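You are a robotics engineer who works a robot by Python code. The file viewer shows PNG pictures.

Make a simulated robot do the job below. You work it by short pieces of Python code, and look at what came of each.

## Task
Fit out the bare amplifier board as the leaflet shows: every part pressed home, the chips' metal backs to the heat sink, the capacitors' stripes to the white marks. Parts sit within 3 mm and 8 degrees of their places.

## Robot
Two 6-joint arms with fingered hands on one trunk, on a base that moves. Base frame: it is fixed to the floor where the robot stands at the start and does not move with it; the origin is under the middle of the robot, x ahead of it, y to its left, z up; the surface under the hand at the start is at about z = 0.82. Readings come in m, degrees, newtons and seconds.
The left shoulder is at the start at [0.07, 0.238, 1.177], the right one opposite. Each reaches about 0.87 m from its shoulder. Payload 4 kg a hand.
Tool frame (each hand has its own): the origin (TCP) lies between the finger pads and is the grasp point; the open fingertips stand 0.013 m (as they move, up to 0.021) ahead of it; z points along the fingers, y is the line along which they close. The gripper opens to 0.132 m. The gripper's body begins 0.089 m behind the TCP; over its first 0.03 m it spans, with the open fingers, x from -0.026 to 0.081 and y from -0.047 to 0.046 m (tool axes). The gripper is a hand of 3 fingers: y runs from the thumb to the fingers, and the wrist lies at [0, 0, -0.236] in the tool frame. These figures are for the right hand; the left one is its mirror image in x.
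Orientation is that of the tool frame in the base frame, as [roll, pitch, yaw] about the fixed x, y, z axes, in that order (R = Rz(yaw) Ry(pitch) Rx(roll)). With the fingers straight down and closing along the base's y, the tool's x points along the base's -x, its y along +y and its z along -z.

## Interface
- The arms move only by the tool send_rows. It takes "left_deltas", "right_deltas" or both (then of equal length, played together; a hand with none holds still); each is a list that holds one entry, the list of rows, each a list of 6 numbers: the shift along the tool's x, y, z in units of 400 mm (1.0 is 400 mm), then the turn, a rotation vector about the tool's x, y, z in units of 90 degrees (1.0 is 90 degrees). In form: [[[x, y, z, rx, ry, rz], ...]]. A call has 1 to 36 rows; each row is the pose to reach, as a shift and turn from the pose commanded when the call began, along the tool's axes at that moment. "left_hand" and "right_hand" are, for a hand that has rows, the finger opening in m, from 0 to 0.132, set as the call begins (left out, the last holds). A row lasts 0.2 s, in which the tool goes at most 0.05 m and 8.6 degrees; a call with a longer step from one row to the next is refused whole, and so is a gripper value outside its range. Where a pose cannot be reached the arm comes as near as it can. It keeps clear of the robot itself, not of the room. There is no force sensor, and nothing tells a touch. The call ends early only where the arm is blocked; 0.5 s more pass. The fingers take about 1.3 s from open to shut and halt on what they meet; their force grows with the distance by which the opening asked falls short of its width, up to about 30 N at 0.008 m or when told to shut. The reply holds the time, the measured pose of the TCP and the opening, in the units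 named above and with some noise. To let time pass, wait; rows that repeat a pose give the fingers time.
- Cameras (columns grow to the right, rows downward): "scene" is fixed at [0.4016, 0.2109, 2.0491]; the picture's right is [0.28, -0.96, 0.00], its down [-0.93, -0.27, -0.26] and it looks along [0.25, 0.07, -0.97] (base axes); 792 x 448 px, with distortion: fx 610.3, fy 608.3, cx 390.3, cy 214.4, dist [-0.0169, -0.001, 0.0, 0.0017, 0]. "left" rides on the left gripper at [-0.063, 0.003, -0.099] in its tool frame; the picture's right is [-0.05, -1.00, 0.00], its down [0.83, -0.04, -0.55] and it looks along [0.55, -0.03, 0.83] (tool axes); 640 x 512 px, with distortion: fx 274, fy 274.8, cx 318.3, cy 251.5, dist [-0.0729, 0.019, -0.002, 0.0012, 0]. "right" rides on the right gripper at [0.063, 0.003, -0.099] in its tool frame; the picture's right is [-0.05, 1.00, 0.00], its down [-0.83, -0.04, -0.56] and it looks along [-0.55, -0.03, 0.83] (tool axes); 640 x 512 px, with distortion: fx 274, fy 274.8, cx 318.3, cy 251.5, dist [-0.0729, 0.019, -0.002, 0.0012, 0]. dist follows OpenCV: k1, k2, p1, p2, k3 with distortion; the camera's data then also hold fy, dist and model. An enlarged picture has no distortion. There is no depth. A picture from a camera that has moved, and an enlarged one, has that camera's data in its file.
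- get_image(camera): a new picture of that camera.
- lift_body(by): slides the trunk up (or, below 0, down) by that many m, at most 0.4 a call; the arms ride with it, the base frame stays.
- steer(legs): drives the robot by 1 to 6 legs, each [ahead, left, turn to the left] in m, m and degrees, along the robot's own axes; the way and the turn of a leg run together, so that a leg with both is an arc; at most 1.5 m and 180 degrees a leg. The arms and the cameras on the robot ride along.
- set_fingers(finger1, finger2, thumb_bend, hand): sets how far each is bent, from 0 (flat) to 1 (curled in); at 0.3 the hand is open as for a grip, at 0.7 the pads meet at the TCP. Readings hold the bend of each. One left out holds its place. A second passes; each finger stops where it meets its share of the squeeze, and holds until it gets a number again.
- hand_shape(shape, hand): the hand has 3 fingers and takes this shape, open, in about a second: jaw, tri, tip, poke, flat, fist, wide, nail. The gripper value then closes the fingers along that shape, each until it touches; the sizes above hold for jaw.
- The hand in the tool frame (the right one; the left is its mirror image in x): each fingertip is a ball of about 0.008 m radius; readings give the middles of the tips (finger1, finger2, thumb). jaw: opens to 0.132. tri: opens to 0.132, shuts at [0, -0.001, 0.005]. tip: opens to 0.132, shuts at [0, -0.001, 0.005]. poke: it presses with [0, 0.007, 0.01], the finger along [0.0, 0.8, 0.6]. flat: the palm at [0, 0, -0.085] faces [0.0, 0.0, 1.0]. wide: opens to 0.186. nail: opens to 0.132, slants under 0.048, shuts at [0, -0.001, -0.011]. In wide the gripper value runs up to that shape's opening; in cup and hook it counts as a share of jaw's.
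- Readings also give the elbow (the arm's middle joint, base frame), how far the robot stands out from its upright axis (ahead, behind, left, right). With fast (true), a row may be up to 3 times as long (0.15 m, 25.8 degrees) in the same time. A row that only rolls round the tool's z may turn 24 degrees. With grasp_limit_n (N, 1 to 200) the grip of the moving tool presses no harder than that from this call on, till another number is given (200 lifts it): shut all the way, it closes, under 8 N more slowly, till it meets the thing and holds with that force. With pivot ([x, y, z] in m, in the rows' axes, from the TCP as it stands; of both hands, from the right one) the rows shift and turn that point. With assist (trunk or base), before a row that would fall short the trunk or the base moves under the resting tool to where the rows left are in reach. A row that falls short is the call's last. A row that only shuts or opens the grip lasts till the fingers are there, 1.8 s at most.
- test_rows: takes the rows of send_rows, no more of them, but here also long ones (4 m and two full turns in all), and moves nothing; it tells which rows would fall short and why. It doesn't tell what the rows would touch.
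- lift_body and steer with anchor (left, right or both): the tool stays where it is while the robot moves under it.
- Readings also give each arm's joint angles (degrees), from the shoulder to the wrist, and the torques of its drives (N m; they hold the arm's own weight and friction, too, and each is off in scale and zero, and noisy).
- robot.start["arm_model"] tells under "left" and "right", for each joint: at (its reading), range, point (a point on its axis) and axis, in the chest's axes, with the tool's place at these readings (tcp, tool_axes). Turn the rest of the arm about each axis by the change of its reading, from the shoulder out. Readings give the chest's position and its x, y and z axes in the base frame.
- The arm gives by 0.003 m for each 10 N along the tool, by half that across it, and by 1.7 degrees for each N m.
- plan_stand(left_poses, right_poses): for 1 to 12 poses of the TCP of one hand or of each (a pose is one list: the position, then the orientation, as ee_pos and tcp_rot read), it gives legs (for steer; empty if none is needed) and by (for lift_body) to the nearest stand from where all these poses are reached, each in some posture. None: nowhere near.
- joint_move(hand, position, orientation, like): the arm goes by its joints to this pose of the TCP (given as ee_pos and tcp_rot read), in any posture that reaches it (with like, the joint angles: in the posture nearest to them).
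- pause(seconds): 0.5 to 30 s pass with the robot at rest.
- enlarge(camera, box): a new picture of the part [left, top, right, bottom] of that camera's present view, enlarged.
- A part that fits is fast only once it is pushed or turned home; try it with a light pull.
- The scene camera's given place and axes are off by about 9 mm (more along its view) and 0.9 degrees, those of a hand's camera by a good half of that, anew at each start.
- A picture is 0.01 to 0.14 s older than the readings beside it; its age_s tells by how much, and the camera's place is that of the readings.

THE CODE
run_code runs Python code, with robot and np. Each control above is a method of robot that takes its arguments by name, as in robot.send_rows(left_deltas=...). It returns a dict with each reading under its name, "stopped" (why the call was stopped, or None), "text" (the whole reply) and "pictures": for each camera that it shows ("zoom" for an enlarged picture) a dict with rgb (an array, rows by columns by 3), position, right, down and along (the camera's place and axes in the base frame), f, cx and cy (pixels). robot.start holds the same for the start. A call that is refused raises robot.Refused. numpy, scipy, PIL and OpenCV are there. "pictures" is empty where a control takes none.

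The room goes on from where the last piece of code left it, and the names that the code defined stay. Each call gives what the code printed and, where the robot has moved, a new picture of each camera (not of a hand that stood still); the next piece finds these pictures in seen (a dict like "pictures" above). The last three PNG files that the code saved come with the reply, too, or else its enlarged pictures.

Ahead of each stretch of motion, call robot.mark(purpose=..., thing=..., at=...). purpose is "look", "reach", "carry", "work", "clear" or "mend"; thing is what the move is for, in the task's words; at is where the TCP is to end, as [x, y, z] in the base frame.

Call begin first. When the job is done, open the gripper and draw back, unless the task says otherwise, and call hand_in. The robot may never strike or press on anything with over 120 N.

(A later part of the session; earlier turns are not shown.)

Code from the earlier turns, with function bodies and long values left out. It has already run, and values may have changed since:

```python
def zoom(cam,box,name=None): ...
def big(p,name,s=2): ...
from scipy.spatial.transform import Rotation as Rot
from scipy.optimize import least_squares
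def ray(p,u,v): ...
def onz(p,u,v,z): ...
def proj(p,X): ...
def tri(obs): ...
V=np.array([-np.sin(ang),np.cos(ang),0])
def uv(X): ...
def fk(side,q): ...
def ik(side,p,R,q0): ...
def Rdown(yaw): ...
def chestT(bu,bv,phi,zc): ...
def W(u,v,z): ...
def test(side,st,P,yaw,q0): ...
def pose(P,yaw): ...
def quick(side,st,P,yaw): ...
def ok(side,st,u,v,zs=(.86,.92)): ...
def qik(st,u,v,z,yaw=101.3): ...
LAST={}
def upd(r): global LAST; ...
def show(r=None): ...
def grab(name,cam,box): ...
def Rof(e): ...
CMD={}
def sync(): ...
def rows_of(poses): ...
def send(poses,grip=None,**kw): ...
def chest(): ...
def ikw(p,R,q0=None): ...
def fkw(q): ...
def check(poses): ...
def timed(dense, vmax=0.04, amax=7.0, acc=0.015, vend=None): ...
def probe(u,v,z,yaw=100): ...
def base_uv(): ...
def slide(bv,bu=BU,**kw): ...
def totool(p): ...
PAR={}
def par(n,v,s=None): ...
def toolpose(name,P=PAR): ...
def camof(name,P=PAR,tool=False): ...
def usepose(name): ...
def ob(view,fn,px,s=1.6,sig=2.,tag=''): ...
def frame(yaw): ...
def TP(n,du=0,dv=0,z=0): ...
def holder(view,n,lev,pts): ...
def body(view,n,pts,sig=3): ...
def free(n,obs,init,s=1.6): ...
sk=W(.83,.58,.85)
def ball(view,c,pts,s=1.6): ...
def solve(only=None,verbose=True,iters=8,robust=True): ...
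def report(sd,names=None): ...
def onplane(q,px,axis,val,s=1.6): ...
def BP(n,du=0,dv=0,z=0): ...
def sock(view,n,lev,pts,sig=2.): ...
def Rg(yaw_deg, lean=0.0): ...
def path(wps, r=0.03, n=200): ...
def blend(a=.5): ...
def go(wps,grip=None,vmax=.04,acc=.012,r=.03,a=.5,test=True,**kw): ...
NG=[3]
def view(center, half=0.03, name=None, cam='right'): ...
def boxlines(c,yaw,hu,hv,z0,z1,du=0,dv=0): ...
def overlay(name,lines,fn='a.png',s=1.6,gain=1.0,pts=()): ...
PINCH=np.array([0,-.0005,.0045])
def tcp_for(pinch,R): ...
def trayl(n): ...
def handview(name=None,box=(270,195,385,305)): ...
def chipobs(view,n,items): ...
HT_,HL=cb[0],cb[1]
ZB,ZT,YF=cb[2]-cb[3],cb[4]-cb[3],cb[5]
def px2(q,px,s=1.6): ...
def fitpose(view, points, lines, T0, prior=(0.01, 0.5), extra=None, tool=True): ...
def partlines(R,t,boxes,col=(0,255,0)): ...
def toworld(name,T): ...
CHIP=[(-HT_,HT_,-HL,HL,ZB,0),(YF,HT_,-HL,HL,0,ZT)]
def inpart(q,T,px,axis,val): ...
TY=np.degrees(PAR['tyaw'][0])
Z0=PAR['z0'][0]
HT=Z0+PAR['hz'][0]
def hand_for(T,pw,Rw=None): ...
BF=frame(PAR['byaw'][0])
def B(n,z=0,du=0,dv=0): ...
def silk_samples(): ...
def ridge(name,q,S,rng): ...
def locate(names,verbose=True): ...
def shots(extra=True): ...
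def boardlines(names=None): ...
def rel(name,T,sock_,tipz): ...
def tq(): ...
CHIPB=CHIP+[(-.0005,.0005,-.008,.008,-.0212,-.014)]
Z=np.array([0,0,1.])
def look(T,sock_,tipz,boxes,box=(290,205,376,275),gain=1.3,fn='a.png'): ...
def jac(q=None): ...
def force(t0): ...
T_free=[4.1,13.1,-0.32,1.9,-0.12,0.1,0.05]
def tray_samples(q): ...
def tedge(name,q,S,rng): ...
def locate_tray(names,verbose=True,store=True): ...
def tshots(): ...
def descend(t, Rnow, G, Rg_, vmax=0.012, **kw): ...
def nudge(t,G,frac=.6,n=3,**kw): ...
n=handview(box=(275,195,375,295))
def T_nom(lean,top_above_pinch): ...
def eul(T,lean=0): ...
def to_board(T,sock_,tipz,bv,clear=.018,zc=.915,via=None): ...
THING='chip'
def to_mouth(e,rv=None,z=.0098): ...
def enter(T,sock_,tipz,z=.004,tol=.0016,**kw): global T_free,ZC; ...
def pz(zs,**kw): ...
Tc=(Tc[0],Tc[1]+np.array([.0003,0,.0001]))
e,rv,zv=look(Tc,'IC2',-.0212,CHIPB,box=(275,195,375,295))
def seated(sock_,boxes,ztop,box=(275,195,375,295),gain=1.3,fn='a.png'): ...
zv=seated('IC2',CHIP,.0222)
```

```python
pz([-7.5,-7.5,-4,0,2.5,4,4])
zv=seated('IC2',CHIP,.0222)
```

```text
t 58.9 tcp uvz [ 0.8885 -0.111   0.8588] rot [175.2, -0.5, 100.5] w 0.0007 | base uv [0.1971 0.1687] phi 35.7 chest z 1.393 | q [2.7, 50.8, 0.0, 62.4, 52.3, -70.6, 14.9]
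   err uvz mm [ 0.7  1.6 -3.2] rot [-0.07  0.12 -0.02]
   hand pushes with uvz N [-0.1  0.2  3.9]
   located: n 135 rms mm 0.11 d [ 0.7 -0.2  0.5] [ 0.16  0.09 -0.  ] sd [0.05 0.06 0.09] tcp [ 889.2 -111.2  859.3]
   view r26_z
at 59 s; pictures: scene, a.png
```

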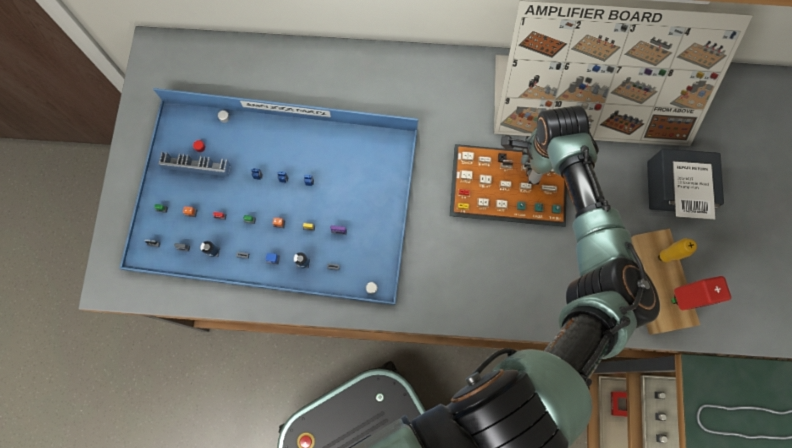

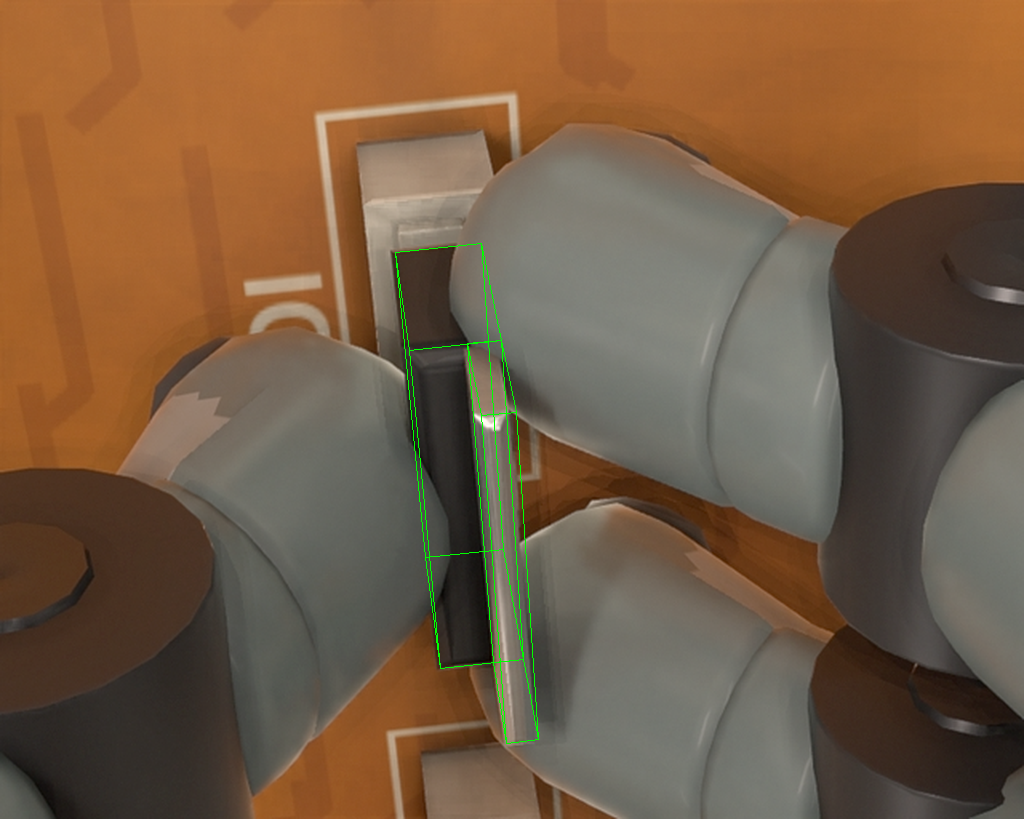

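```python
def release(w=.026,zneutral=.8):
    robot.mark(purpose='clear',thing=THING,at=list(CMD['p']+Z*.04))
    p=CMD['p']*[1,1,0]+Z*(ZC+zneutral/1000); send([(p,CMD['R'])],grip=w,grasp_limit_n=6)
def goto_pick(G,Rp,off,thing,w,zc=.92,hover=.022,via=None):
    global THING
    THING=thing; g=uv(G); bv=g[1]-off; now=base_uv()[0][1]
    need=abs(bv-now)>.015 and bv>now
    p=CMD['p']; up=(p*[1,1,0]+Z*zc,CMD['R']); robot.mark(purpose='reach',thing=thing,at=list(G))
    if need:
        go([up]+(via or [])+[(W(g[0],now+off,max(zc,G[2]+hover+.025)),Rp)],acc=.009,r=.035,a=0); slide(bv)
        go([(G+Z*(hover+.02),Rp),(G+Z*hover,Rp)],grip=w,vmax=.02,acc=.005,r=.008,a=0)
    else:
        go([up]+(via or [])+[(G*[1,1,0]+Z*max(zc,G[2]+hover+.025),Rp),(G+Z*hover,Rp)],grip=w,acc=.007,r=.025,a=0)
def grasp(G,Rp,loc=None,tolv=.7,tolu=1.0,force_n=6,close=True):
    loc=loc or (lambda: locate_tray(tshots()))
    t,R=loc(); d=G-t; p=CMD['p']; Rn=CMD['R']
    er=np.degrees(Rot.from_matrix(Rp@R.T).magnitude())
    if er>.7: Rn=Rp@R.T@Rn
    go([(p+d*[1,1,.35],Rn),(p+d,Rn)],vmax=.009,acc=.003,a=0,r=.004,test=False)
    for i in range(2):
        t,R=loc(); e=uv(t-G)*1000; print('   off',e.round(1))
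        if abs(e[1])<tolv and abs(e[0])<tolu and abs(e[2])<1.2: break
        nudge(t,G,.9)
    if close: send([(CMD['p'],CMD['R'])],grip=0.0,grasp_limit_n=force_n); tq()
def lift(z=.912,first=.012):
    robot.mark(purpose='carry',thing=THING,at=list(CMD['p']*[1,1,0]+Z*z))
    go([(CMD['p']*[1,1,0]+Z*z,CMD['R'])],vmax=.018,acc=.004,a=0,test=False); tq()
release()
Rp=Rg(TY,4); G=tcp_for(np.r_[PAR['c_chip1'],HT+.0105],Rp)
goto_pick(G,Rp,.05,'chip',.024); grasp(G,Rp); lift()
n=handview(box=(275,195,375,295)); overlay(n,partlines(*toworld(n,T_nom(4,.0038)),CHIPB),gain=1.5); print(n)
```

```text
t 59.6 tcp uvz [ 0.8891 -0.1104  0.8591] rot [175.1, -0.6, 100.5] w 0.0052 | base uv [0.197  0.1686] phi 35.7 chest z 1.3943 | q [3.2, 50.4, 0.0, 61.9, 51.9, -70.5, 14.7]
   err uvz mm [1.3 2.3 0.3] rot [ 0.03  0.02 -0.02]
t 64.1 tcp uvz [0.6515 0.2184 0.9207] rot [176.0, -0.2, 99.9] w 0.0254 | base uv [0.1971 0.1687] phi 35.7 chest z 1.3944 | q [-3.8, -5.6, 0.0, 114.6, -8.1, -107.1, 33.9]
   err uvz mm [-1.7 -0.2  0.7] rot [ 0.2  -0.   -0.02]
t 67.4 tcp uvz [0.6509 0.6523 0.9212] rot [175.9, 0.2, 100.3] w 0.0254 | base uv [0.1981 0.5952] phi 36.1 chest z 1.3939 | q [-3.8, -5.8, 0.0, 114.5, -8.6, -107.2, 33.7]
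t 69.1 tcp uvz [0.653  0.642  0.8675] rot [176.0, -0.1, 99.9] w 0.024 | base uv [0.1981 0.5952] phi 36.1 chest z 1.3945 | q [-6.4, -2.9, 0.0, 107.5, -5.2, -97.8, 36.1]
   err uvz mm [-0.3 -0.8 -1.8] rot [ 0.1  -0.   -0.02]
   tray: n 29 rms mm 0.08 d [-0.1  1.4 -0.3] [0.01 0.02 0.06] sd [0.11 0.21 0.39] tcp [652.9 643.4 867.2]
t 70.4 tcp uvz [0.6542 0.6436 0.8498] rot [176.0, -0.1, 100.0] w 0.024 | base uv [0.1981 0.5952] phi 36.1 chest z 1.3945 | q [-6.4, -2.6, 0.0, 104.3, -4.8, -94.6, 36.5]
   err uvz mm [0.6 1.4 0.3] rot [ 0.1  -0.    0.08]
   tray: n 21 rms mm 0.07 d [ 0.2  0.1 -0.4] [0.   0.   0.02] sd [0.12 0.21 0.4 ] tcp [654.4 643.7 849.4]
   off [1.1 0.9 2.1]
   nudge [-1.  -0.8 -1.9]
t 71.4 tcp uvz [0.6529 0.642  0.8462] rot [176.0, -0.1, 100.0] w 0.024 | base uv [0.1981 0.5952] phi 36.1 chest z 1.3945 | q [-6.7, -2.7, 0.0, 104.0, -5.0, -94.0, 36.5]
   err uvz mm [ 0.3  0.6 -1.4] rot [ 0.1  -0.    0.08]
   tray: n 26 rms mm 0.08 d [-0.1  1.  -0.4] [-0.   -0.    0.01] sd [0.11 0.21 0.37] tcp [652.7 643.  845.8]
   off [-0.5  0.2 -1.5]
   nudge [ 0.5 -0.2  1.4]
t 72.2 tcp uvz [0.6531 0.6415 0.848 ] rot [176.0, -0.1, 100.0] w 0.024 | base uv [0.1981 0.5952] phi 36.1 chest z 1.3945 | q [-6.6, -2.4, 0.0, 104.2, -4.7, -94.3, 36.5]
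   err uvz mm [-0.   0.3 -1. ] rot [ 0.1  -0.    0.08]
t 73.6 tcp uvz [0.6528 0.6415 0.8481] rot [176.0, -0.1, 100.0] w 0.0013 | base uv [0.1981 0.5952] phi 36.1 chest z 1.3945 | q [-6.6, -2.5, 0.0, 104.2, -4.8, -94.3, 36.5]
   err uvz mm [-0.3  0.3 -0.9] rot [ 0.1  -0.    0.08]
   torques [4.91, -1.19, -0.33, 5.43, -0.11, 0.04, 0.05] tips [[0.0119, 0.0093, 0.005], [-0.0119, 0.0093, 0.0052], [0.0, -0.0089, 0.003]]
t 75.5 tcp uvz [0.6538 0.6417 0.9095] rot [176.0, -0.1, 100.0] w 0.0017 | base uv [0.1981 0.5952] phi 36.1 chest z 1.3945 | q [-5.0, -3.1, 0.0, 114.1, -5.6, -105.7, 35.3]
   err uvz mm [ 0.8  0.5 -2.5] rot [ 0.1  -0.    0.08]
   torques [5.54, -0.88, -0.34, 5.7, -0.03, -0.09, 0.08] tips [[0.0119, 0.0093, 0.005], [-0.0119, 0.0093, 0.0052], [0.0, -0.0089, 0.003]]
r30_a
at 76 s; pictures: scene, right, left, a.png
```

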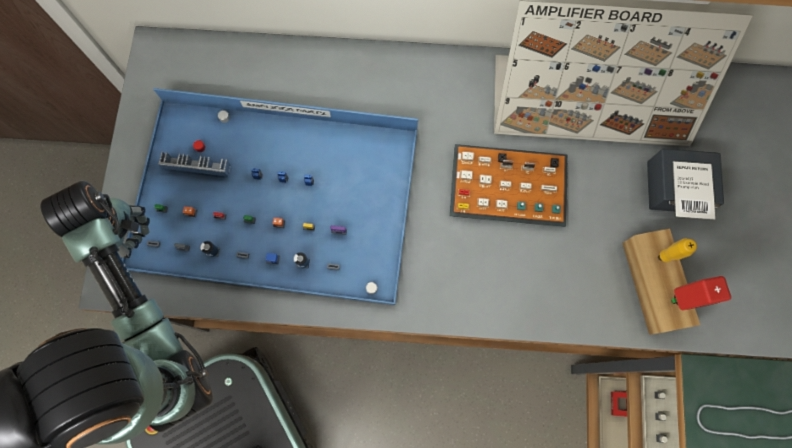

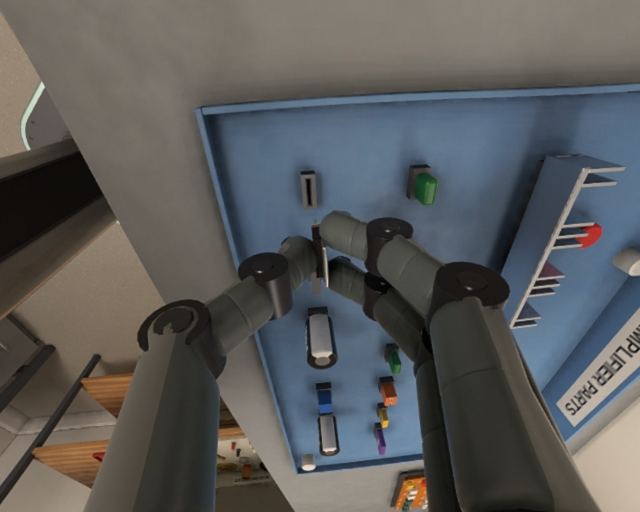

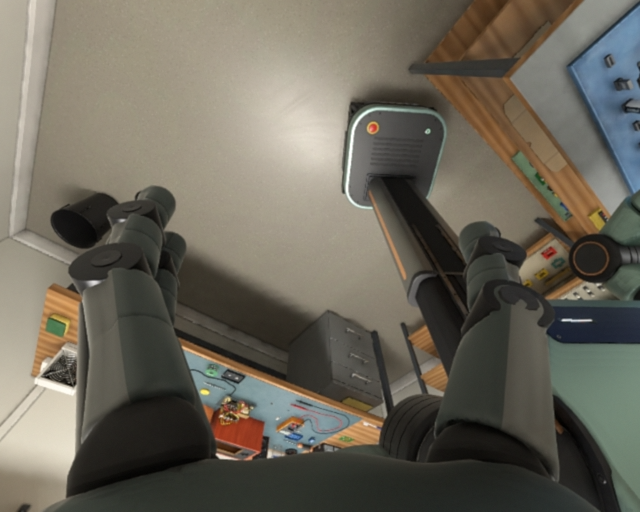

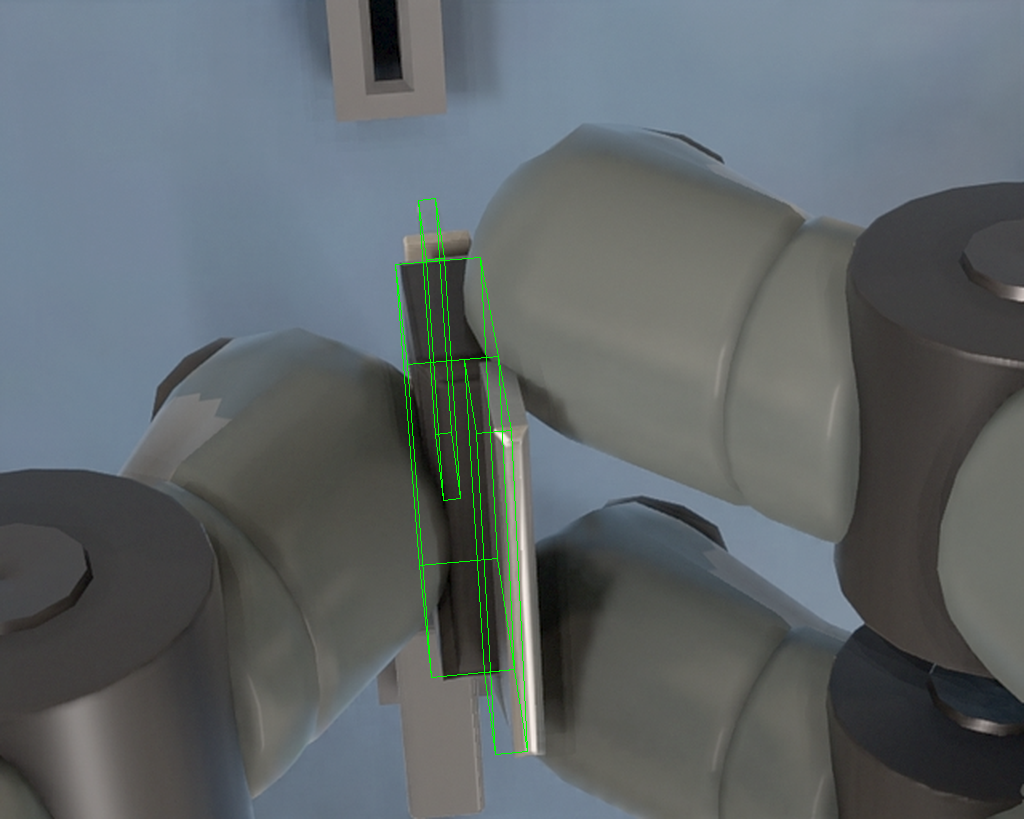

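```python
def release(w=.026,zneutral=.8):
    robot.mark(purpose='clear',thing=THING,at=list(CMD['p']+Z*.04))
    p=CMD['p']*[1,1,0]+Z*(ZC+zneutral/1000); send([(p,CMD['R'])]*3,grip=w,grasp_limit_n=12)
Tc=fitpose(n,[((-HT_,HL,ZB),(401,265)),((-HT_,HL,0),(419,364)),((YF,HL,0),(481,362)),((YF,HL,ZT),(494,429)),((HT_,HL,ZT),(528,426)),((YF,-HL,ZT),(516,755)),((HT_,-HL,ZT),(545,753)),((-HT_,-HL,0),(446,680)),((0,.0083,-.0212),(426,198))],[],T_nom(4,.0038),prior=(.0012,.05)); print(eul(Tc,4))
view(np.r_[PAR['p_sk_tp'][:2],.84]-V*.05,.08,n[:-1]+'sink'); overlay(n[:-1]+'sink',[],'b.png',gain=1.3); SINKV=n[:-1]+'sink'
to_board(Tc,'IC3',-.0212,.115)
e,rv,zv=look(Tc,'IC3',-.0212,CHIPB,box=(250,90,400,295))
```

```text
res [ 0.3  0.7  0.4  0.2 -1.6 -1.8  0.1  0.8  0.7  0.3 -0.7  0.2  0.7 -0.6 -0.1  0.2  0.3  0.1  0.1  0.6 -0.3  0.6 -0.2 -0.1]
t mm [0.2 0.5 0.4] sd [0.2 0.  0.3] rot sd [0.3 0.3 0.2]
[-0.6  1.8  0.3]
t 78.6 tcp uvz [0.6548 0.1496 0.911 ] rot [176.1, 0.0, 99.5] w 0.0017 | base uv [0.1983 0.1108] phi 35.5 chest z 1.3933 | q [-5.1, -3.3, 0.0, 114.2, -5.8, -105.8, 35.2]
t 82.9 tcp uvz [ 0.8866 -0.157   0.8857] rot [174.3, -0.7, 101.0] w 0.0017 | base uv [0.1983 0.1106] phi 35.5 chest z 1.3932 | q [-0.5, 53.7, 0.0, 70.0, 54.2, -72.1, 19.9]
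   err uvz mm [-2.3 -1.6  1.4] rot [ 0.14  0.08 -0.07]
   located: n 166 rms mm 0.14 d [2.3 0.1 0.1] [-0.02 -0.04 -0.16] sd [0.11 0.13 0.15] tcp [ 888.9 -156.9  885.8]
   tip rel socket mm [-0.  -1.4 27.5] rot [ 0.1  0.  -0.2]
   view r31_z
at 83 s; pictures: scene, right, left, b.png, a.png
```

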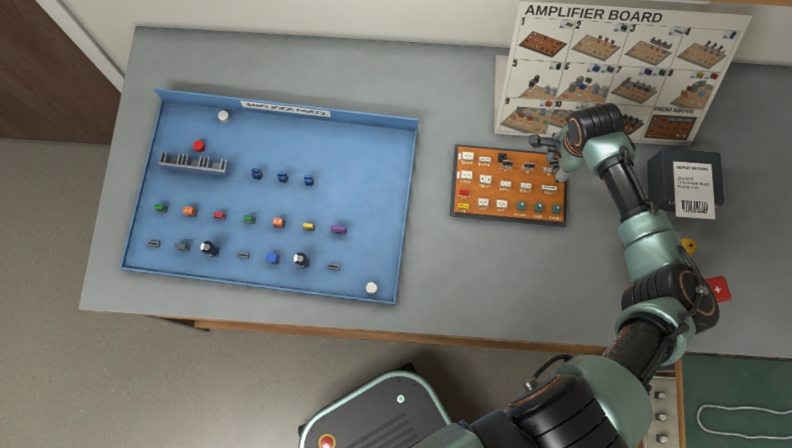

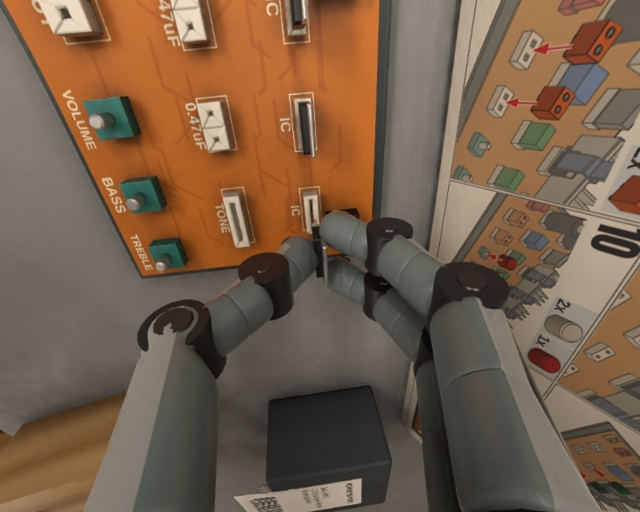

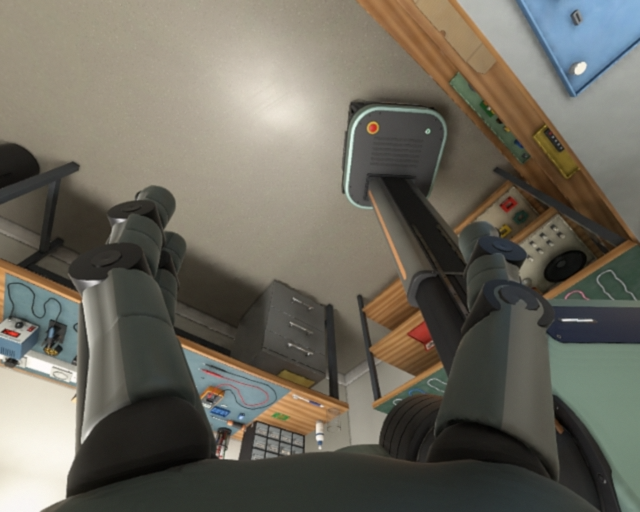

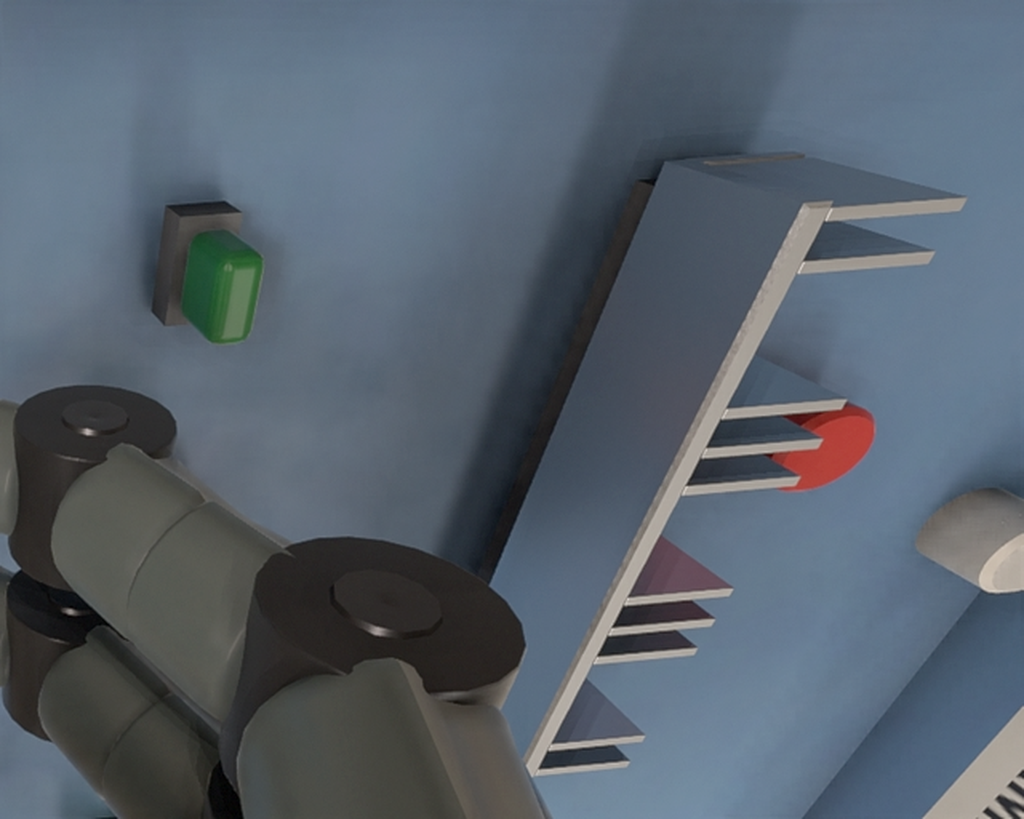

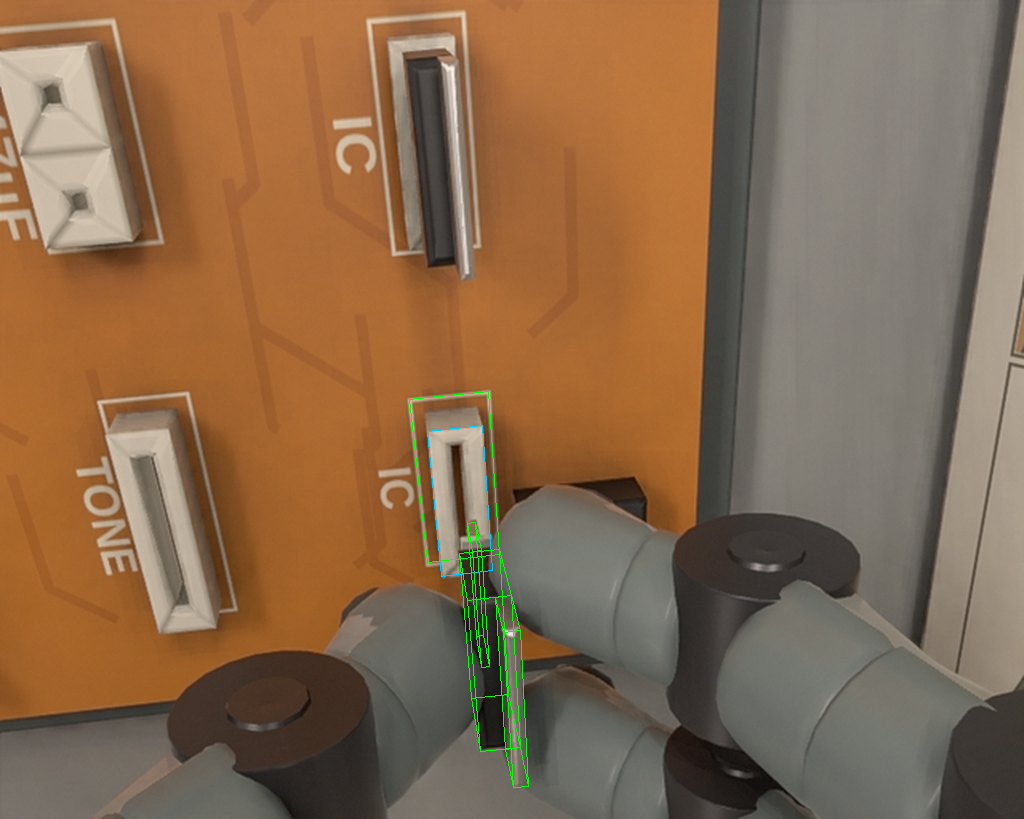

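```python
Tc=(Tc[0],Tc[1]+np.array([.0002,0,.0001])); e,rv=rel(zv,Tc,'IC3',-.0212)
to_mouth(e); enter(Tc,'IC3',-.0212,z=.003)
e,rv,zv=look(Tc,'IC3',-.0212,CHIPB,box=(275,195,375,295),fn='b.png')
if e[2]<.0068 and np.linalg.norm(e[:2])<.0009:
    pz([1,-1,-3,-5,-6.5,-7.5,-7.5],grip=0.0,grasp_limit_n=12); tq()
    zv=seated('IC3',CHIP,.0222)
```

```text
tip rel socket mm [-0.  -1.2 27.4] rot [ 0.1  0.  -0.2]
t 84.2 tcp uvz [ 0.8903 -0.1557  0.8673] rot [174.2, -0.7, 101.0] w 0.0017 | base uv [0.1983 0.1106] phi 35.5 chest z 1.3932 | q [1.8, 50.7, 0.0, 66.3, 51.6, -71.1, 17.5]
   err uvz mm [ 1.3 -1.4  0.7] rot [ 0.14 -0.02 -0.07]
   located: n 131 rms mm 0.11 d [0.2 0.5 0.3] [ 0.07  0.17 -0.12] sd [0.09 0.09 0.15] tcp [ 890.4 -155.1  867.6]
   tip rel socket mm [1.5 0.6 9.3] rot [ 0.2  0.1 -0.2]
t 85.9 tcp uvz [ 0.8871 -0.156   0.8642] rot [174.0, -0.7, 101.0] w 0.002 | base uv [0.1983 0.1106] phi 35.5 chest z 1.3926 | q [1.5, 50.4, 0.0, 66.2, 51.3, -70.6, 17.5]
   err uvz mm [-0.3 -1.2  3.8] rot [ 0.14 -0.22 -0.07]
   hand pushes with uvz N [ 0.2  1.2 -6.1]
   located: n 119 rms mm 0.11 d [ 1.   0.5 -0. ] [ 0.03  0.25 -0.11] sd [0.08 0.08 0.14] tcp [ 888.1 -155.5  864.2]
   tip rel socket mm [-0.8  0.2  5.8] rot [ 0.2  0.  -0.2]
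   view r33_z
t 87.6 tcp uvz [ 0.8887 -0.1563  0.8568] rot [173.9, -0.6, 101.0] w 0.0021 | base uv [0.1982 0.1106] phi 35.5 chest z 1.394 | q [2.9, 49.1, 0.0, 64.0, 50.0, -70.0, 16.1]
   err uvz mm [ 1.3 -1.5  6.9] rot [ 0.04 -0.32 -0.07]
   hand pushes with uvz N [  1.1   1.7 -12.1]
   torques [2.5, 7.44, -0.29, 1.61, 0.25, 0.11, 0.1] tips [[0.0118, 0.008, 0.0044], [-0.0113, 0.0083, 0.0041], [0.0002, -0.0073, 0.0034]]
   located: n 95 rms mm 0.09 d [0.5 0.8 0.2] [ 0.22  0.6  -0.14] sd [0.09 0.08 0.15] tcp [ 889.2 -155.5  857. ]
   view r34_z
at 88 s; pictures: scene, right, b.png, a.png
```

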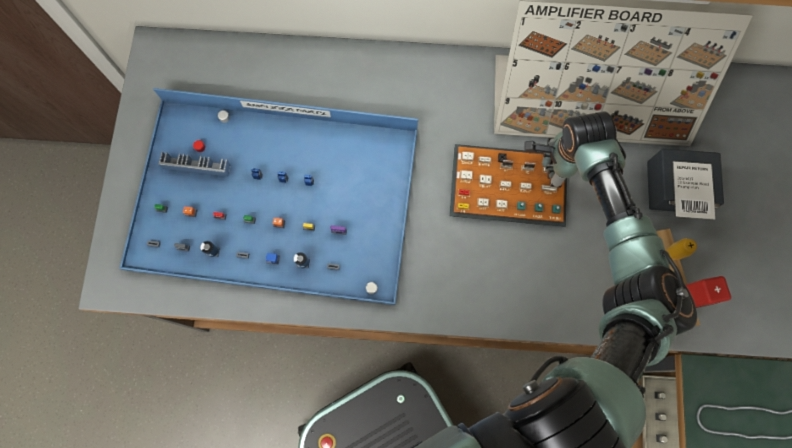

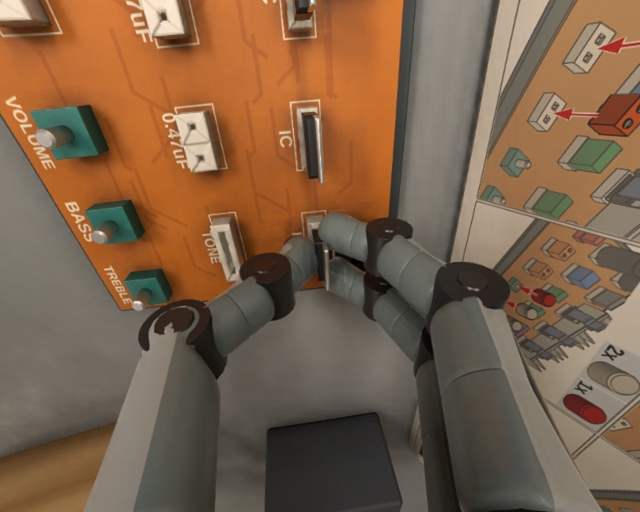

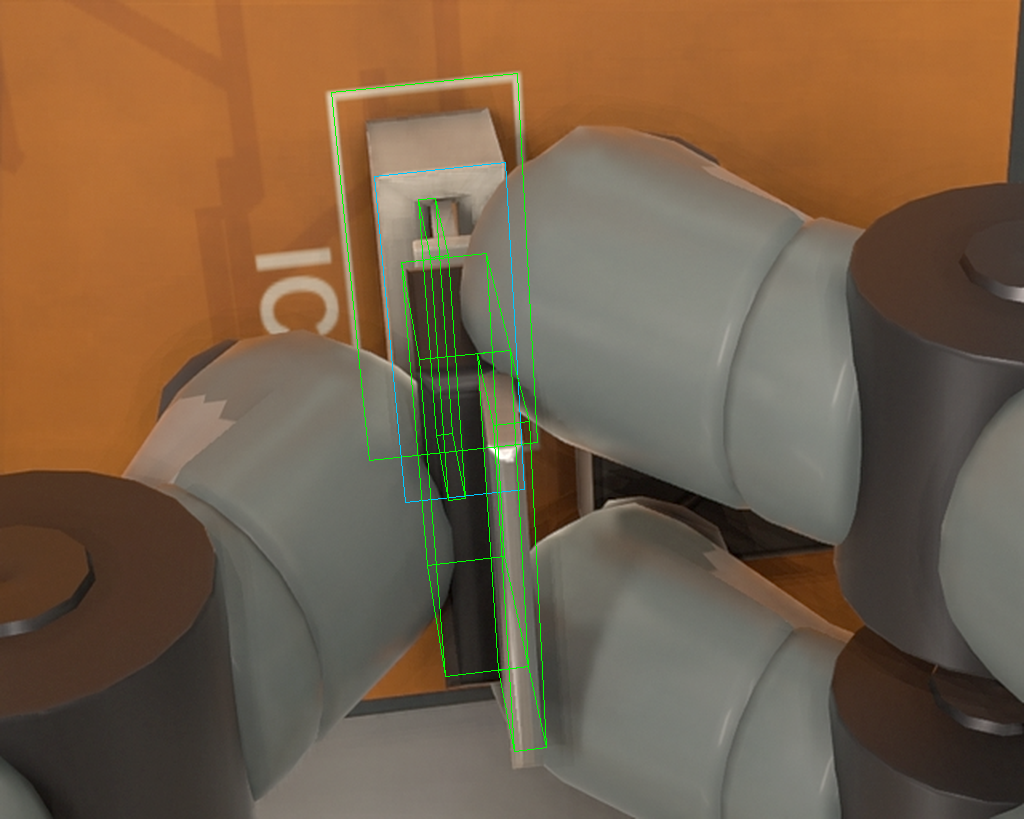

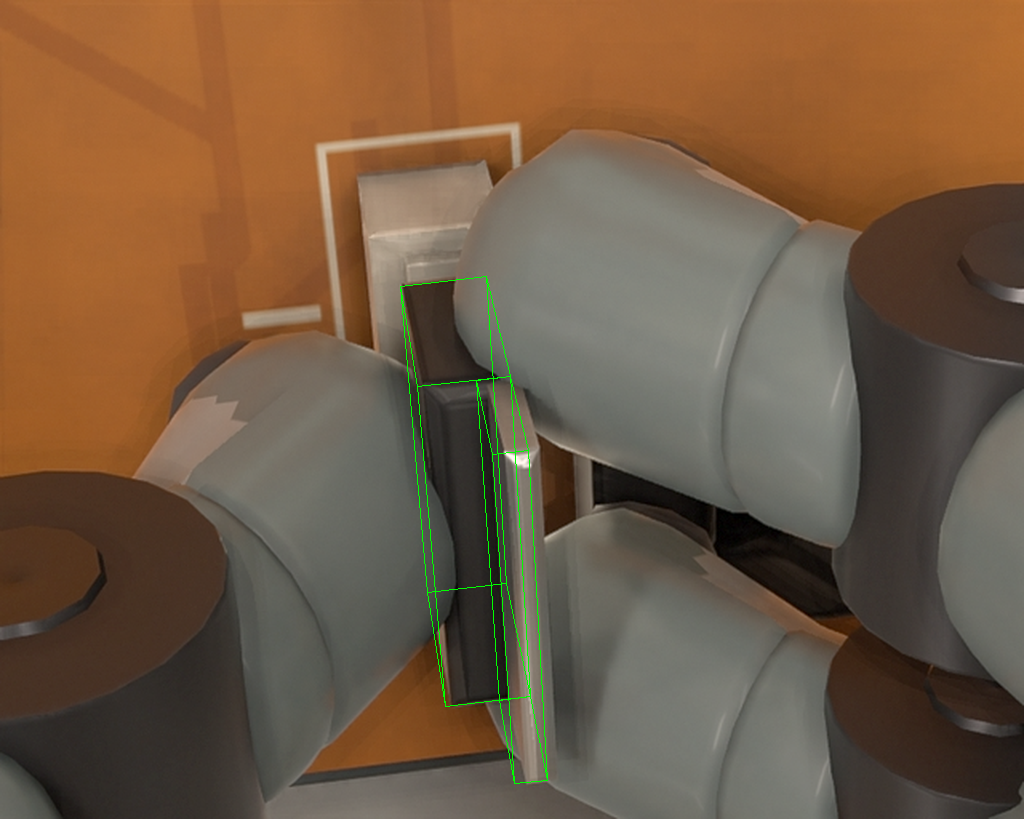

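```python
pz([-4,0,2.5,3.5,3.5]); zv=seated('IC3',CHIP,.0222)
locate_tray(['r30_a',SINKV])
def fit_tray(obs,par0,prior):
    names=list(par0); x0=np.array([par0[k] for k in names]); cams={v:camof(v) for v in set(o[0] for o in obs)}; Ft=frame(PAR['tyaw'][0])
    def f(x):
        P=dict(zip(names,x)); r=[]
        for v,fn,px in obs:
            X=W(P['u'],P['v'],Z0)+frame(PAR['tyaw'][0]+P.get('yaw',0))@np.array(fn(P)); r+=list((proj(cams[v],X)[0]-px2(None,px))/1.3)
        return np.r_[r,(x-x0)/prior]
    s=least_squares(f,x0,x_scale=.001); sdv=np.sqrt(np.diag(np.linalg.inv(s.jac.T@s.jac)))
    print('rms',np.sqrt((s.fun[:2*len(obs)]**2).mean()).round(2),np.abs(s.fun).max().round(1),{k:(round(a*1000,1),round(b*1000,1)) for k,a,b in zip(names,s.x.tolist(),sdv.tolist())}); return dict(zip(names,s.x))
fv=lambda i:(lambda P:(P['d'],[P['f5'],P['f4'],P['f3'],P['f2'],P['f1'],-P['f1'],-P['f2'],-P['f3'],-P['f4'],-P['f5']][i],P['zt']))
obs=[(SINKV,lambda P:(0,P['L'],P['zt']),(803,203)),(SINKV,lambda P:(P['tw'],P['L'],P['zt']),(832,202)),(SINKV,lambda P:(0,P['L'],P['zb']),(666,161)),(SINKV,lambda P:(P['tw'],-P['L'],P['zt']),(535,776))]
obs+=[(SINKV,fv(i),px) for i,px in enumerate([(963,203.5),(931,257.5),(844.5,403.5),(819.5,442.5),(796.5,481),(731,592.5),(712,622),(695,652),(643,738.5),(627,763.5)])]
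obs+=[('r1_sink',lambda P:(0,-P['L'],P['zt']),(228,119)),('r1_sink',lambda P:(0,P['L'],P['zt']),(941,549)),('r1_sink',lambda P:(0,-P['L'],P['zb']),(256,56)),('r1_sink',lambda P:(P['tw'],-P['L'],P['zt']),(219,143))]
obs+=[('r1_sink',fv(i),px) for i,px in enumerate([(839,657),(797,633),(666,557),(625,533),(584,509),(443,428),(400,403),(356,377),(207,291),(157,262)])]
obs+=[('s_tray2',lambda P:(0,P['L'],P['zt']),(132,371)),('s_tray2',lambda P:(0,-P['L'],P['zt']),(765,449)),('s_tray2',lambda P:(0,-P['L'],P['zb']),(796,491))]+[('s_tray2',fv(i),px) for i,px in [(0,(167,254)),(4,(411,284)),(5,(537,299)),(9,(781,329))]]
SK=fit_tray(obs,dict(u=.812,v=.582,yaw=0,L=.07,tw=.004,d=.028,zt=.038,zb=.009,f1=.014,f2=.0225,f3=.031,f4=.06,f5=.069),.03)
```

```text
t 88.7 tcp uvz [ 0.8876 -0.1556  0.8592] rot [174.4, -0.8, 100.9] w 0.0009 | base uv [0.1983 0.1106] phi 35.5 chest z 1.3935 | q [1.7, 50.0, 0.0, 65.5, 51.1, -70.4, 17.1]
   err uvz mm [ 0.2 -0.9 -1.7] rot [ 0.24  0.18 -0.16]
   hand pushes with uvz N [ 0.  -1.2  4.1]
   located: n 110 rms mm 0.1 d [ 0.9 -0.2 -0.1] [ 0.14  0.34 -0.11] sd [0.08 0.08 0.14] tcp [ 888.5 -155.8  859.1]
   view r35_z
   tray: n 13 rms mm 0.04 d [0.  1.2 0.5] [-0.   -0.   -0.01] sd [0.2  0.35 0.58] tcp [653.9 642.9 910. ]
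rms 0.65 1.7 {'u': (812.5, 0.2), 'v': (583.2, 0.1), 'yaw': (-4.5, 1.3), 'L': (70.1, 0.1), 'tw': (4.9, 0.3), 'd': (28.2, 0.2), 'zt': (37.1, 0.1), 'zb': (8.9, 0.5), 'f1': (14.1, 0.2), 'f2': (22.6, 0.2), 'f3': (31.2, 0.2), 'f4': (59.1, 0.2), 'f5': (68.3, 0.2)}
at 89 s; pictures: scene, left, a.png
```

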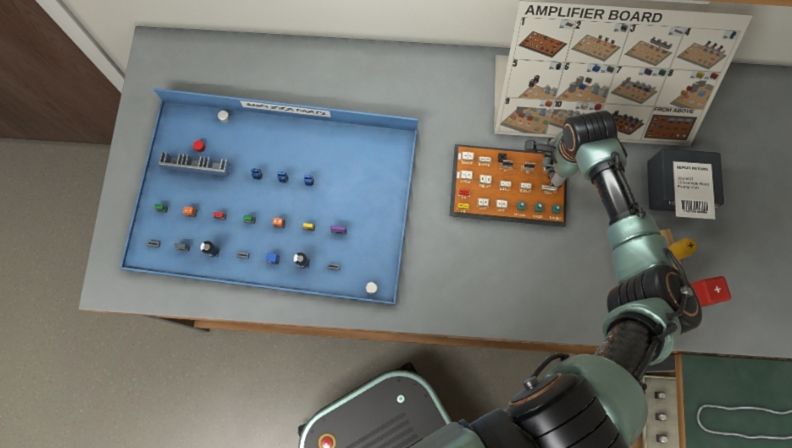

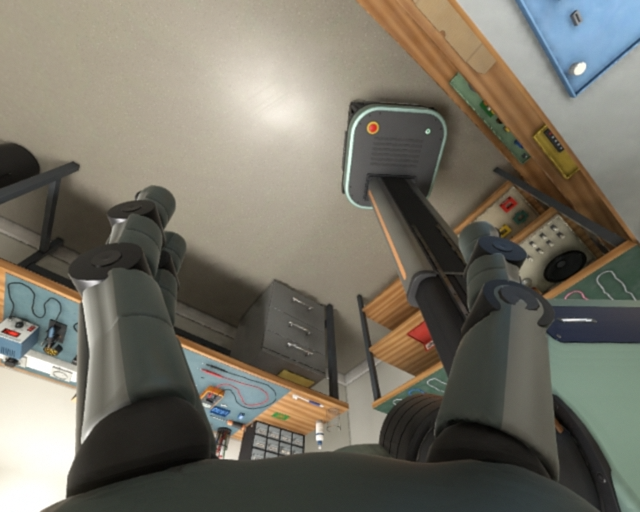

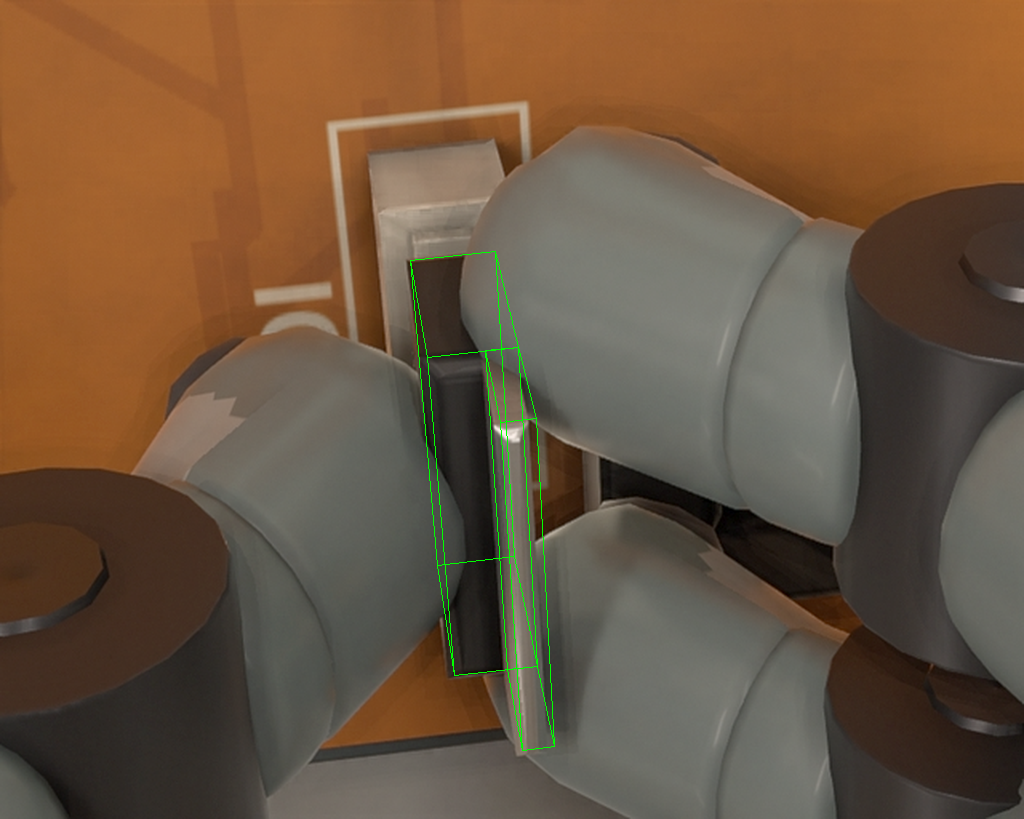

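```python
release()
SKF=frame(PAR['tyaw'][0]+SK['yaw']); SKO=W(SK['u'],SK['v'],Z0+SK['zt'])+SKF@[.014,0,0]   # origin: middle of the top, over the pins
SINK=[(-.014,-.0095,-.07,.07,-.028,0)]+[(-.0095,.014,s_*f-.0008,s_*f+.0008,-.028,0) for f in (SK['f5'],) for s_ in (-1,1)]+[(-.0095,.014,s_*f-.0008,s_*f+.0008,0,0) for f in (SK['f1'],SK['f2'],SK['f3'],SK['f4']) for s_ in (-1,1)]
Rp=Rg(TY+90-.25,0); G=SKO+SKF@[-.0005,0,-.011+.003]; THING='heat sink'
robot.mark(purpose='reach',thing=THING,at=list(G)); p=CMD['p']; now=base_uv()[0][1]
go([(p*[1,1,0]+Z*.915,CMD['R']),(W(.826,now+.09,.925),Rp)],grip=.132,acc=.009,r=.035,a=0,grasp_limit_n=200)
slide(.49)
upd(robot.hand_shape(shape='wide',hand='right')); show()
go([(G+Z*.05,Rp),(G+Z*.03,Rp)],grip=.158,vmax=.02,acc=.005,r=.008,a=0); tq()
def wshots():
    NG[0]+=1; g='r%d'%NG[0]; names=[handview(g+'_a',(110,100,530,400))]
    for i,b in enumerate([(60,0,260,160),(230,0,430,160),(400,0,600,160)]): grab(g+'_t%d'%i,'right',list(b)); names.append(g+'_t%d'%i)
    return names
names=wshots(); t,R=locate_tray(names); overlay(names[0],partlines(SKF,SKO,SINK),gain=1.2)
```

```text
t 89.7 tcp uvz [ 0.8865 -0.1565  0.8589] rot [174.2, -0.7, 101.0] w 0.0228 | base uv [0.1983 0.1106] phi 35.5 chest z 1.3931 | q [1.7, 49.9, 0.0, 65.4, 50.9, -70.2, 17.0]
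   err uvz mm [-0.9 -1.8  0.7] rot [ 0.14 -0.02 -0.07]
t 94.3 tcp uvz [0.8253 0.2001 0.9262] rot [179.9, 0.2, -170.4] w 0.1305 | base uv [0.1983 0.1106] phi 35.5 chest z 1.3929 | q [27.9, 7.2, 0.0, 74.2, 6.5, -101.9, -54.6]
   err uvz mm [-0.7 -0.5  1.2] rot [ 0.09 -0.2  -0.07]
t 97.4 tcp uvz [0.8203 0.5896 0.927 ] rot [180.0, 0.1, -169.5] w 0.1305 | base uv [0.1936 0.489 ] phi 36.1 chest z 1.3942 | q [28.0, 7.2, 0.0, 74.1, 6.5, -101.8, -54.7]
t 98.3 tcp uvz [0.8202 0.5891 0.9271] rot [180.0, 0.1, -169.5] w 0.185 | base uv [0.1936 0.489 ] phi 36.1 chest z 1.3942 | q [28.0, 7.2, 0.0, 74.0, 6.5, -101.8, -54.7]
t 99.9 tcp uvz [0.8259 0.583  0.8838] rot [180.0, 0.1, -170.0] w 0.1545 | base uv [0.1936 0.489 ] phi 36.1 chest z 1.3942 | q [27.9, 7.6, 0.0, 66.3, 6.7, -94.1, -55.2]
   err uvz mm [-0.   0.2  0.1] rot [-0.   -0.1   0.33]
   torques [13.22, 1.04, -0.23, 5.87, -0.08, -0.12, 0.06] tips [[0.0121, 0.0868, -0.0024], [-0.012, 0.0861, -0.002], [-0.0001, -0.0885, -0.0033]]
   tray: n 18 rms mm 0.12 d [ 0.5  1.7 -0.1] [-0.01 -0.   -0.31] sd [0.22 0.39 0.74] tcp [826.4 584.6 883.7]
at 100 s; pictures: scene, right, left, a.png
```

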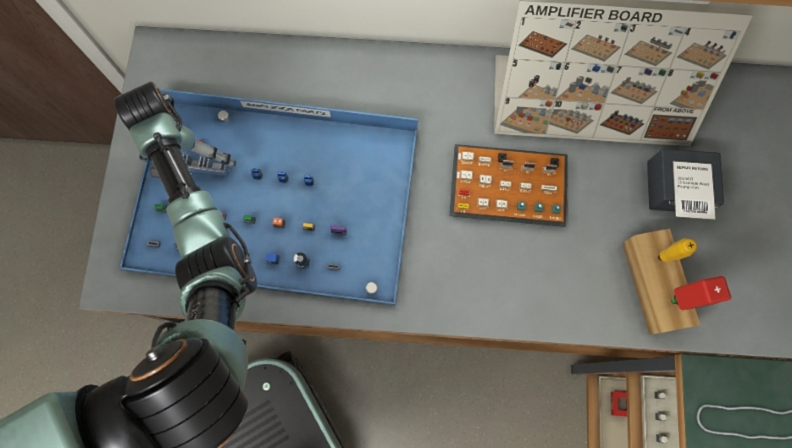

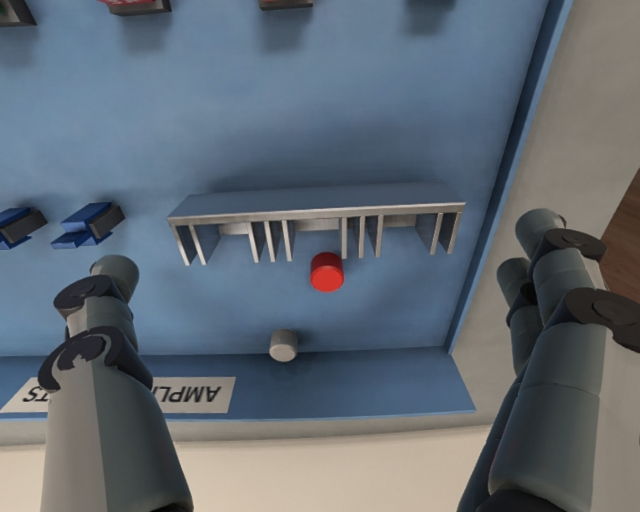

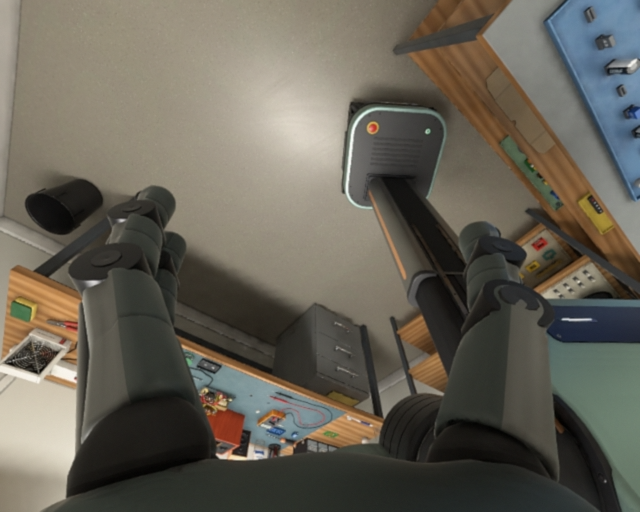

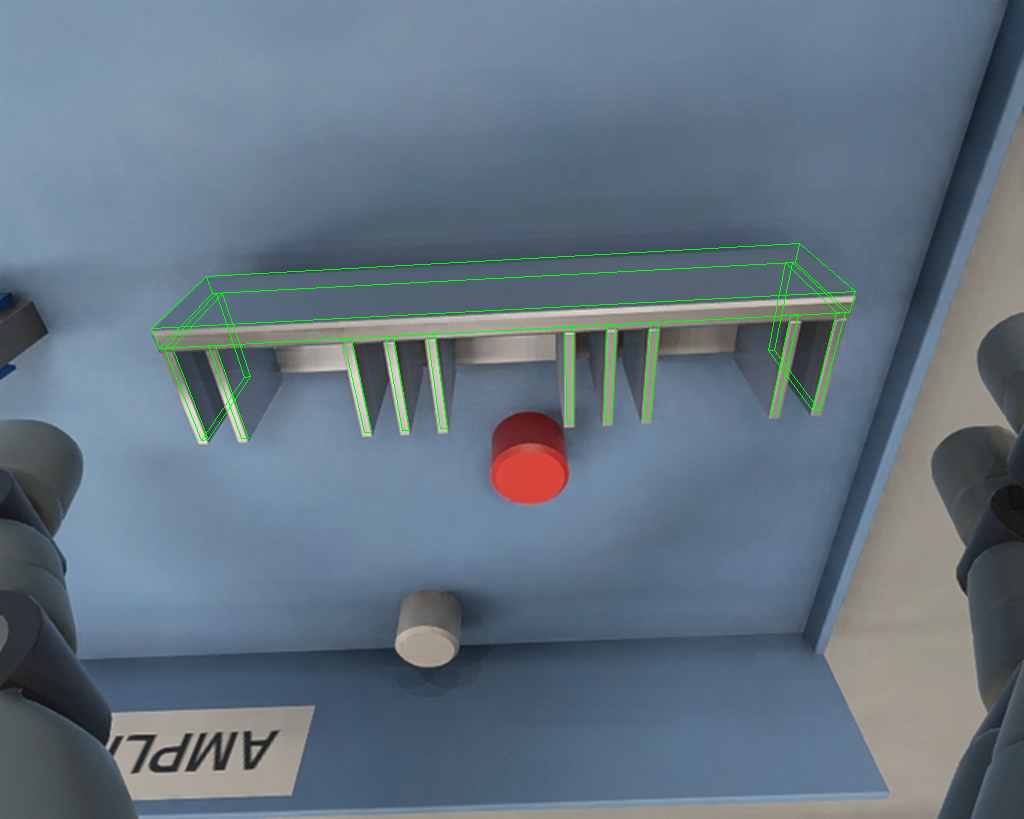

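```python
free('red',[(names[0],(529,474))],sk); KV=names[0]
print('rim',[uv(onz(camof(KV),*px2(None,(905,330)),Z0+z)).round(4) for z in (.008,.014)])
G=SKO+SKF@[-.0003,0,-.0105]; d=G-t; p=CMD['p']; R=CMD['R']
robot.mark(purpose='reach',thing=THING,at=list(G))
go([(p+d*[1,1,.35],R),(p+d,R)],grip=.152,vmax=.012,acc=.004,a=0,r=.004)
send([(CMD['p'],R)],grip=0.1,grasp_limit_n=16); tq()
lift(.915)
names=wshots(); overlay(names[0],[],gain=1.2); print(names)
```

```text
rim [array([0.8401, 0.6843, 0.8326]), array([0.8367, 0.6803, 0.8386])]
t 101.4 tcp uvz [0.8255 0.58   0.8523] rot [180.0, 0.1, -170.0] w 0.1515 | base uv [0.1936 0.489 ] phi 36.1 chest z 1.3942 | q [28.0, 7.4, 0.0, 60.2, 6.5, -88.2, -55.8]
   err uvz mm [-0.1 -0.9  1. ] rot [-0.   -0.1   0.33]
t 102.7 tcp uvz [0.8255 0.5813 0.8523] rot [180.0, 0.2, -170.4] w 0.1385 | base uv [0.1936 0.489 ] phi 36.1 chest z 1.3942 | q [28.0, 7.3, 0.0, 60.5, 6.5, -88.3, -55.3]
   err uvz mm [-0.2  0.4  1. ] rot [-0.01 -0.2  -0.07]
   torques [11.47, 1.44, -0.22, 3.98, -0.43, -0.53, 0.08] tips [[0.0117, 0.0777, 0.0037], [-0.0116, 0.0765, 0.0036], [0.0001, -0.0777, 0.0028]]
t 104.6 tcp uvz [0.8264 0.5813 0.9141] rot [180.0, 0.2, -170.4] w 0.138 | base uv [0.1936 0.489 ] phi 36.1 chest z 1.3942 | q [27.9, 8.3, 0.0, 71.8, 7.4, -99.6, -54.3]
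   err uvz mm [ 0.7  0.4 -0.9] rot [-0.01 -0.2  -0.07]
   torques [14.05, 1.95, -0.39, 5.8, 0.0, -0.16, 0.0] tips [[0.0117, 0.0777, 0.0037], [-0.0116, 0.0765, 0.0036], [0.0001, -0.0777, 0.0028]]
['r37_a', 'r37_t0', 'r37_t1', 'r37_t2']
at 105 s; pictures: scene, right, a.png
```

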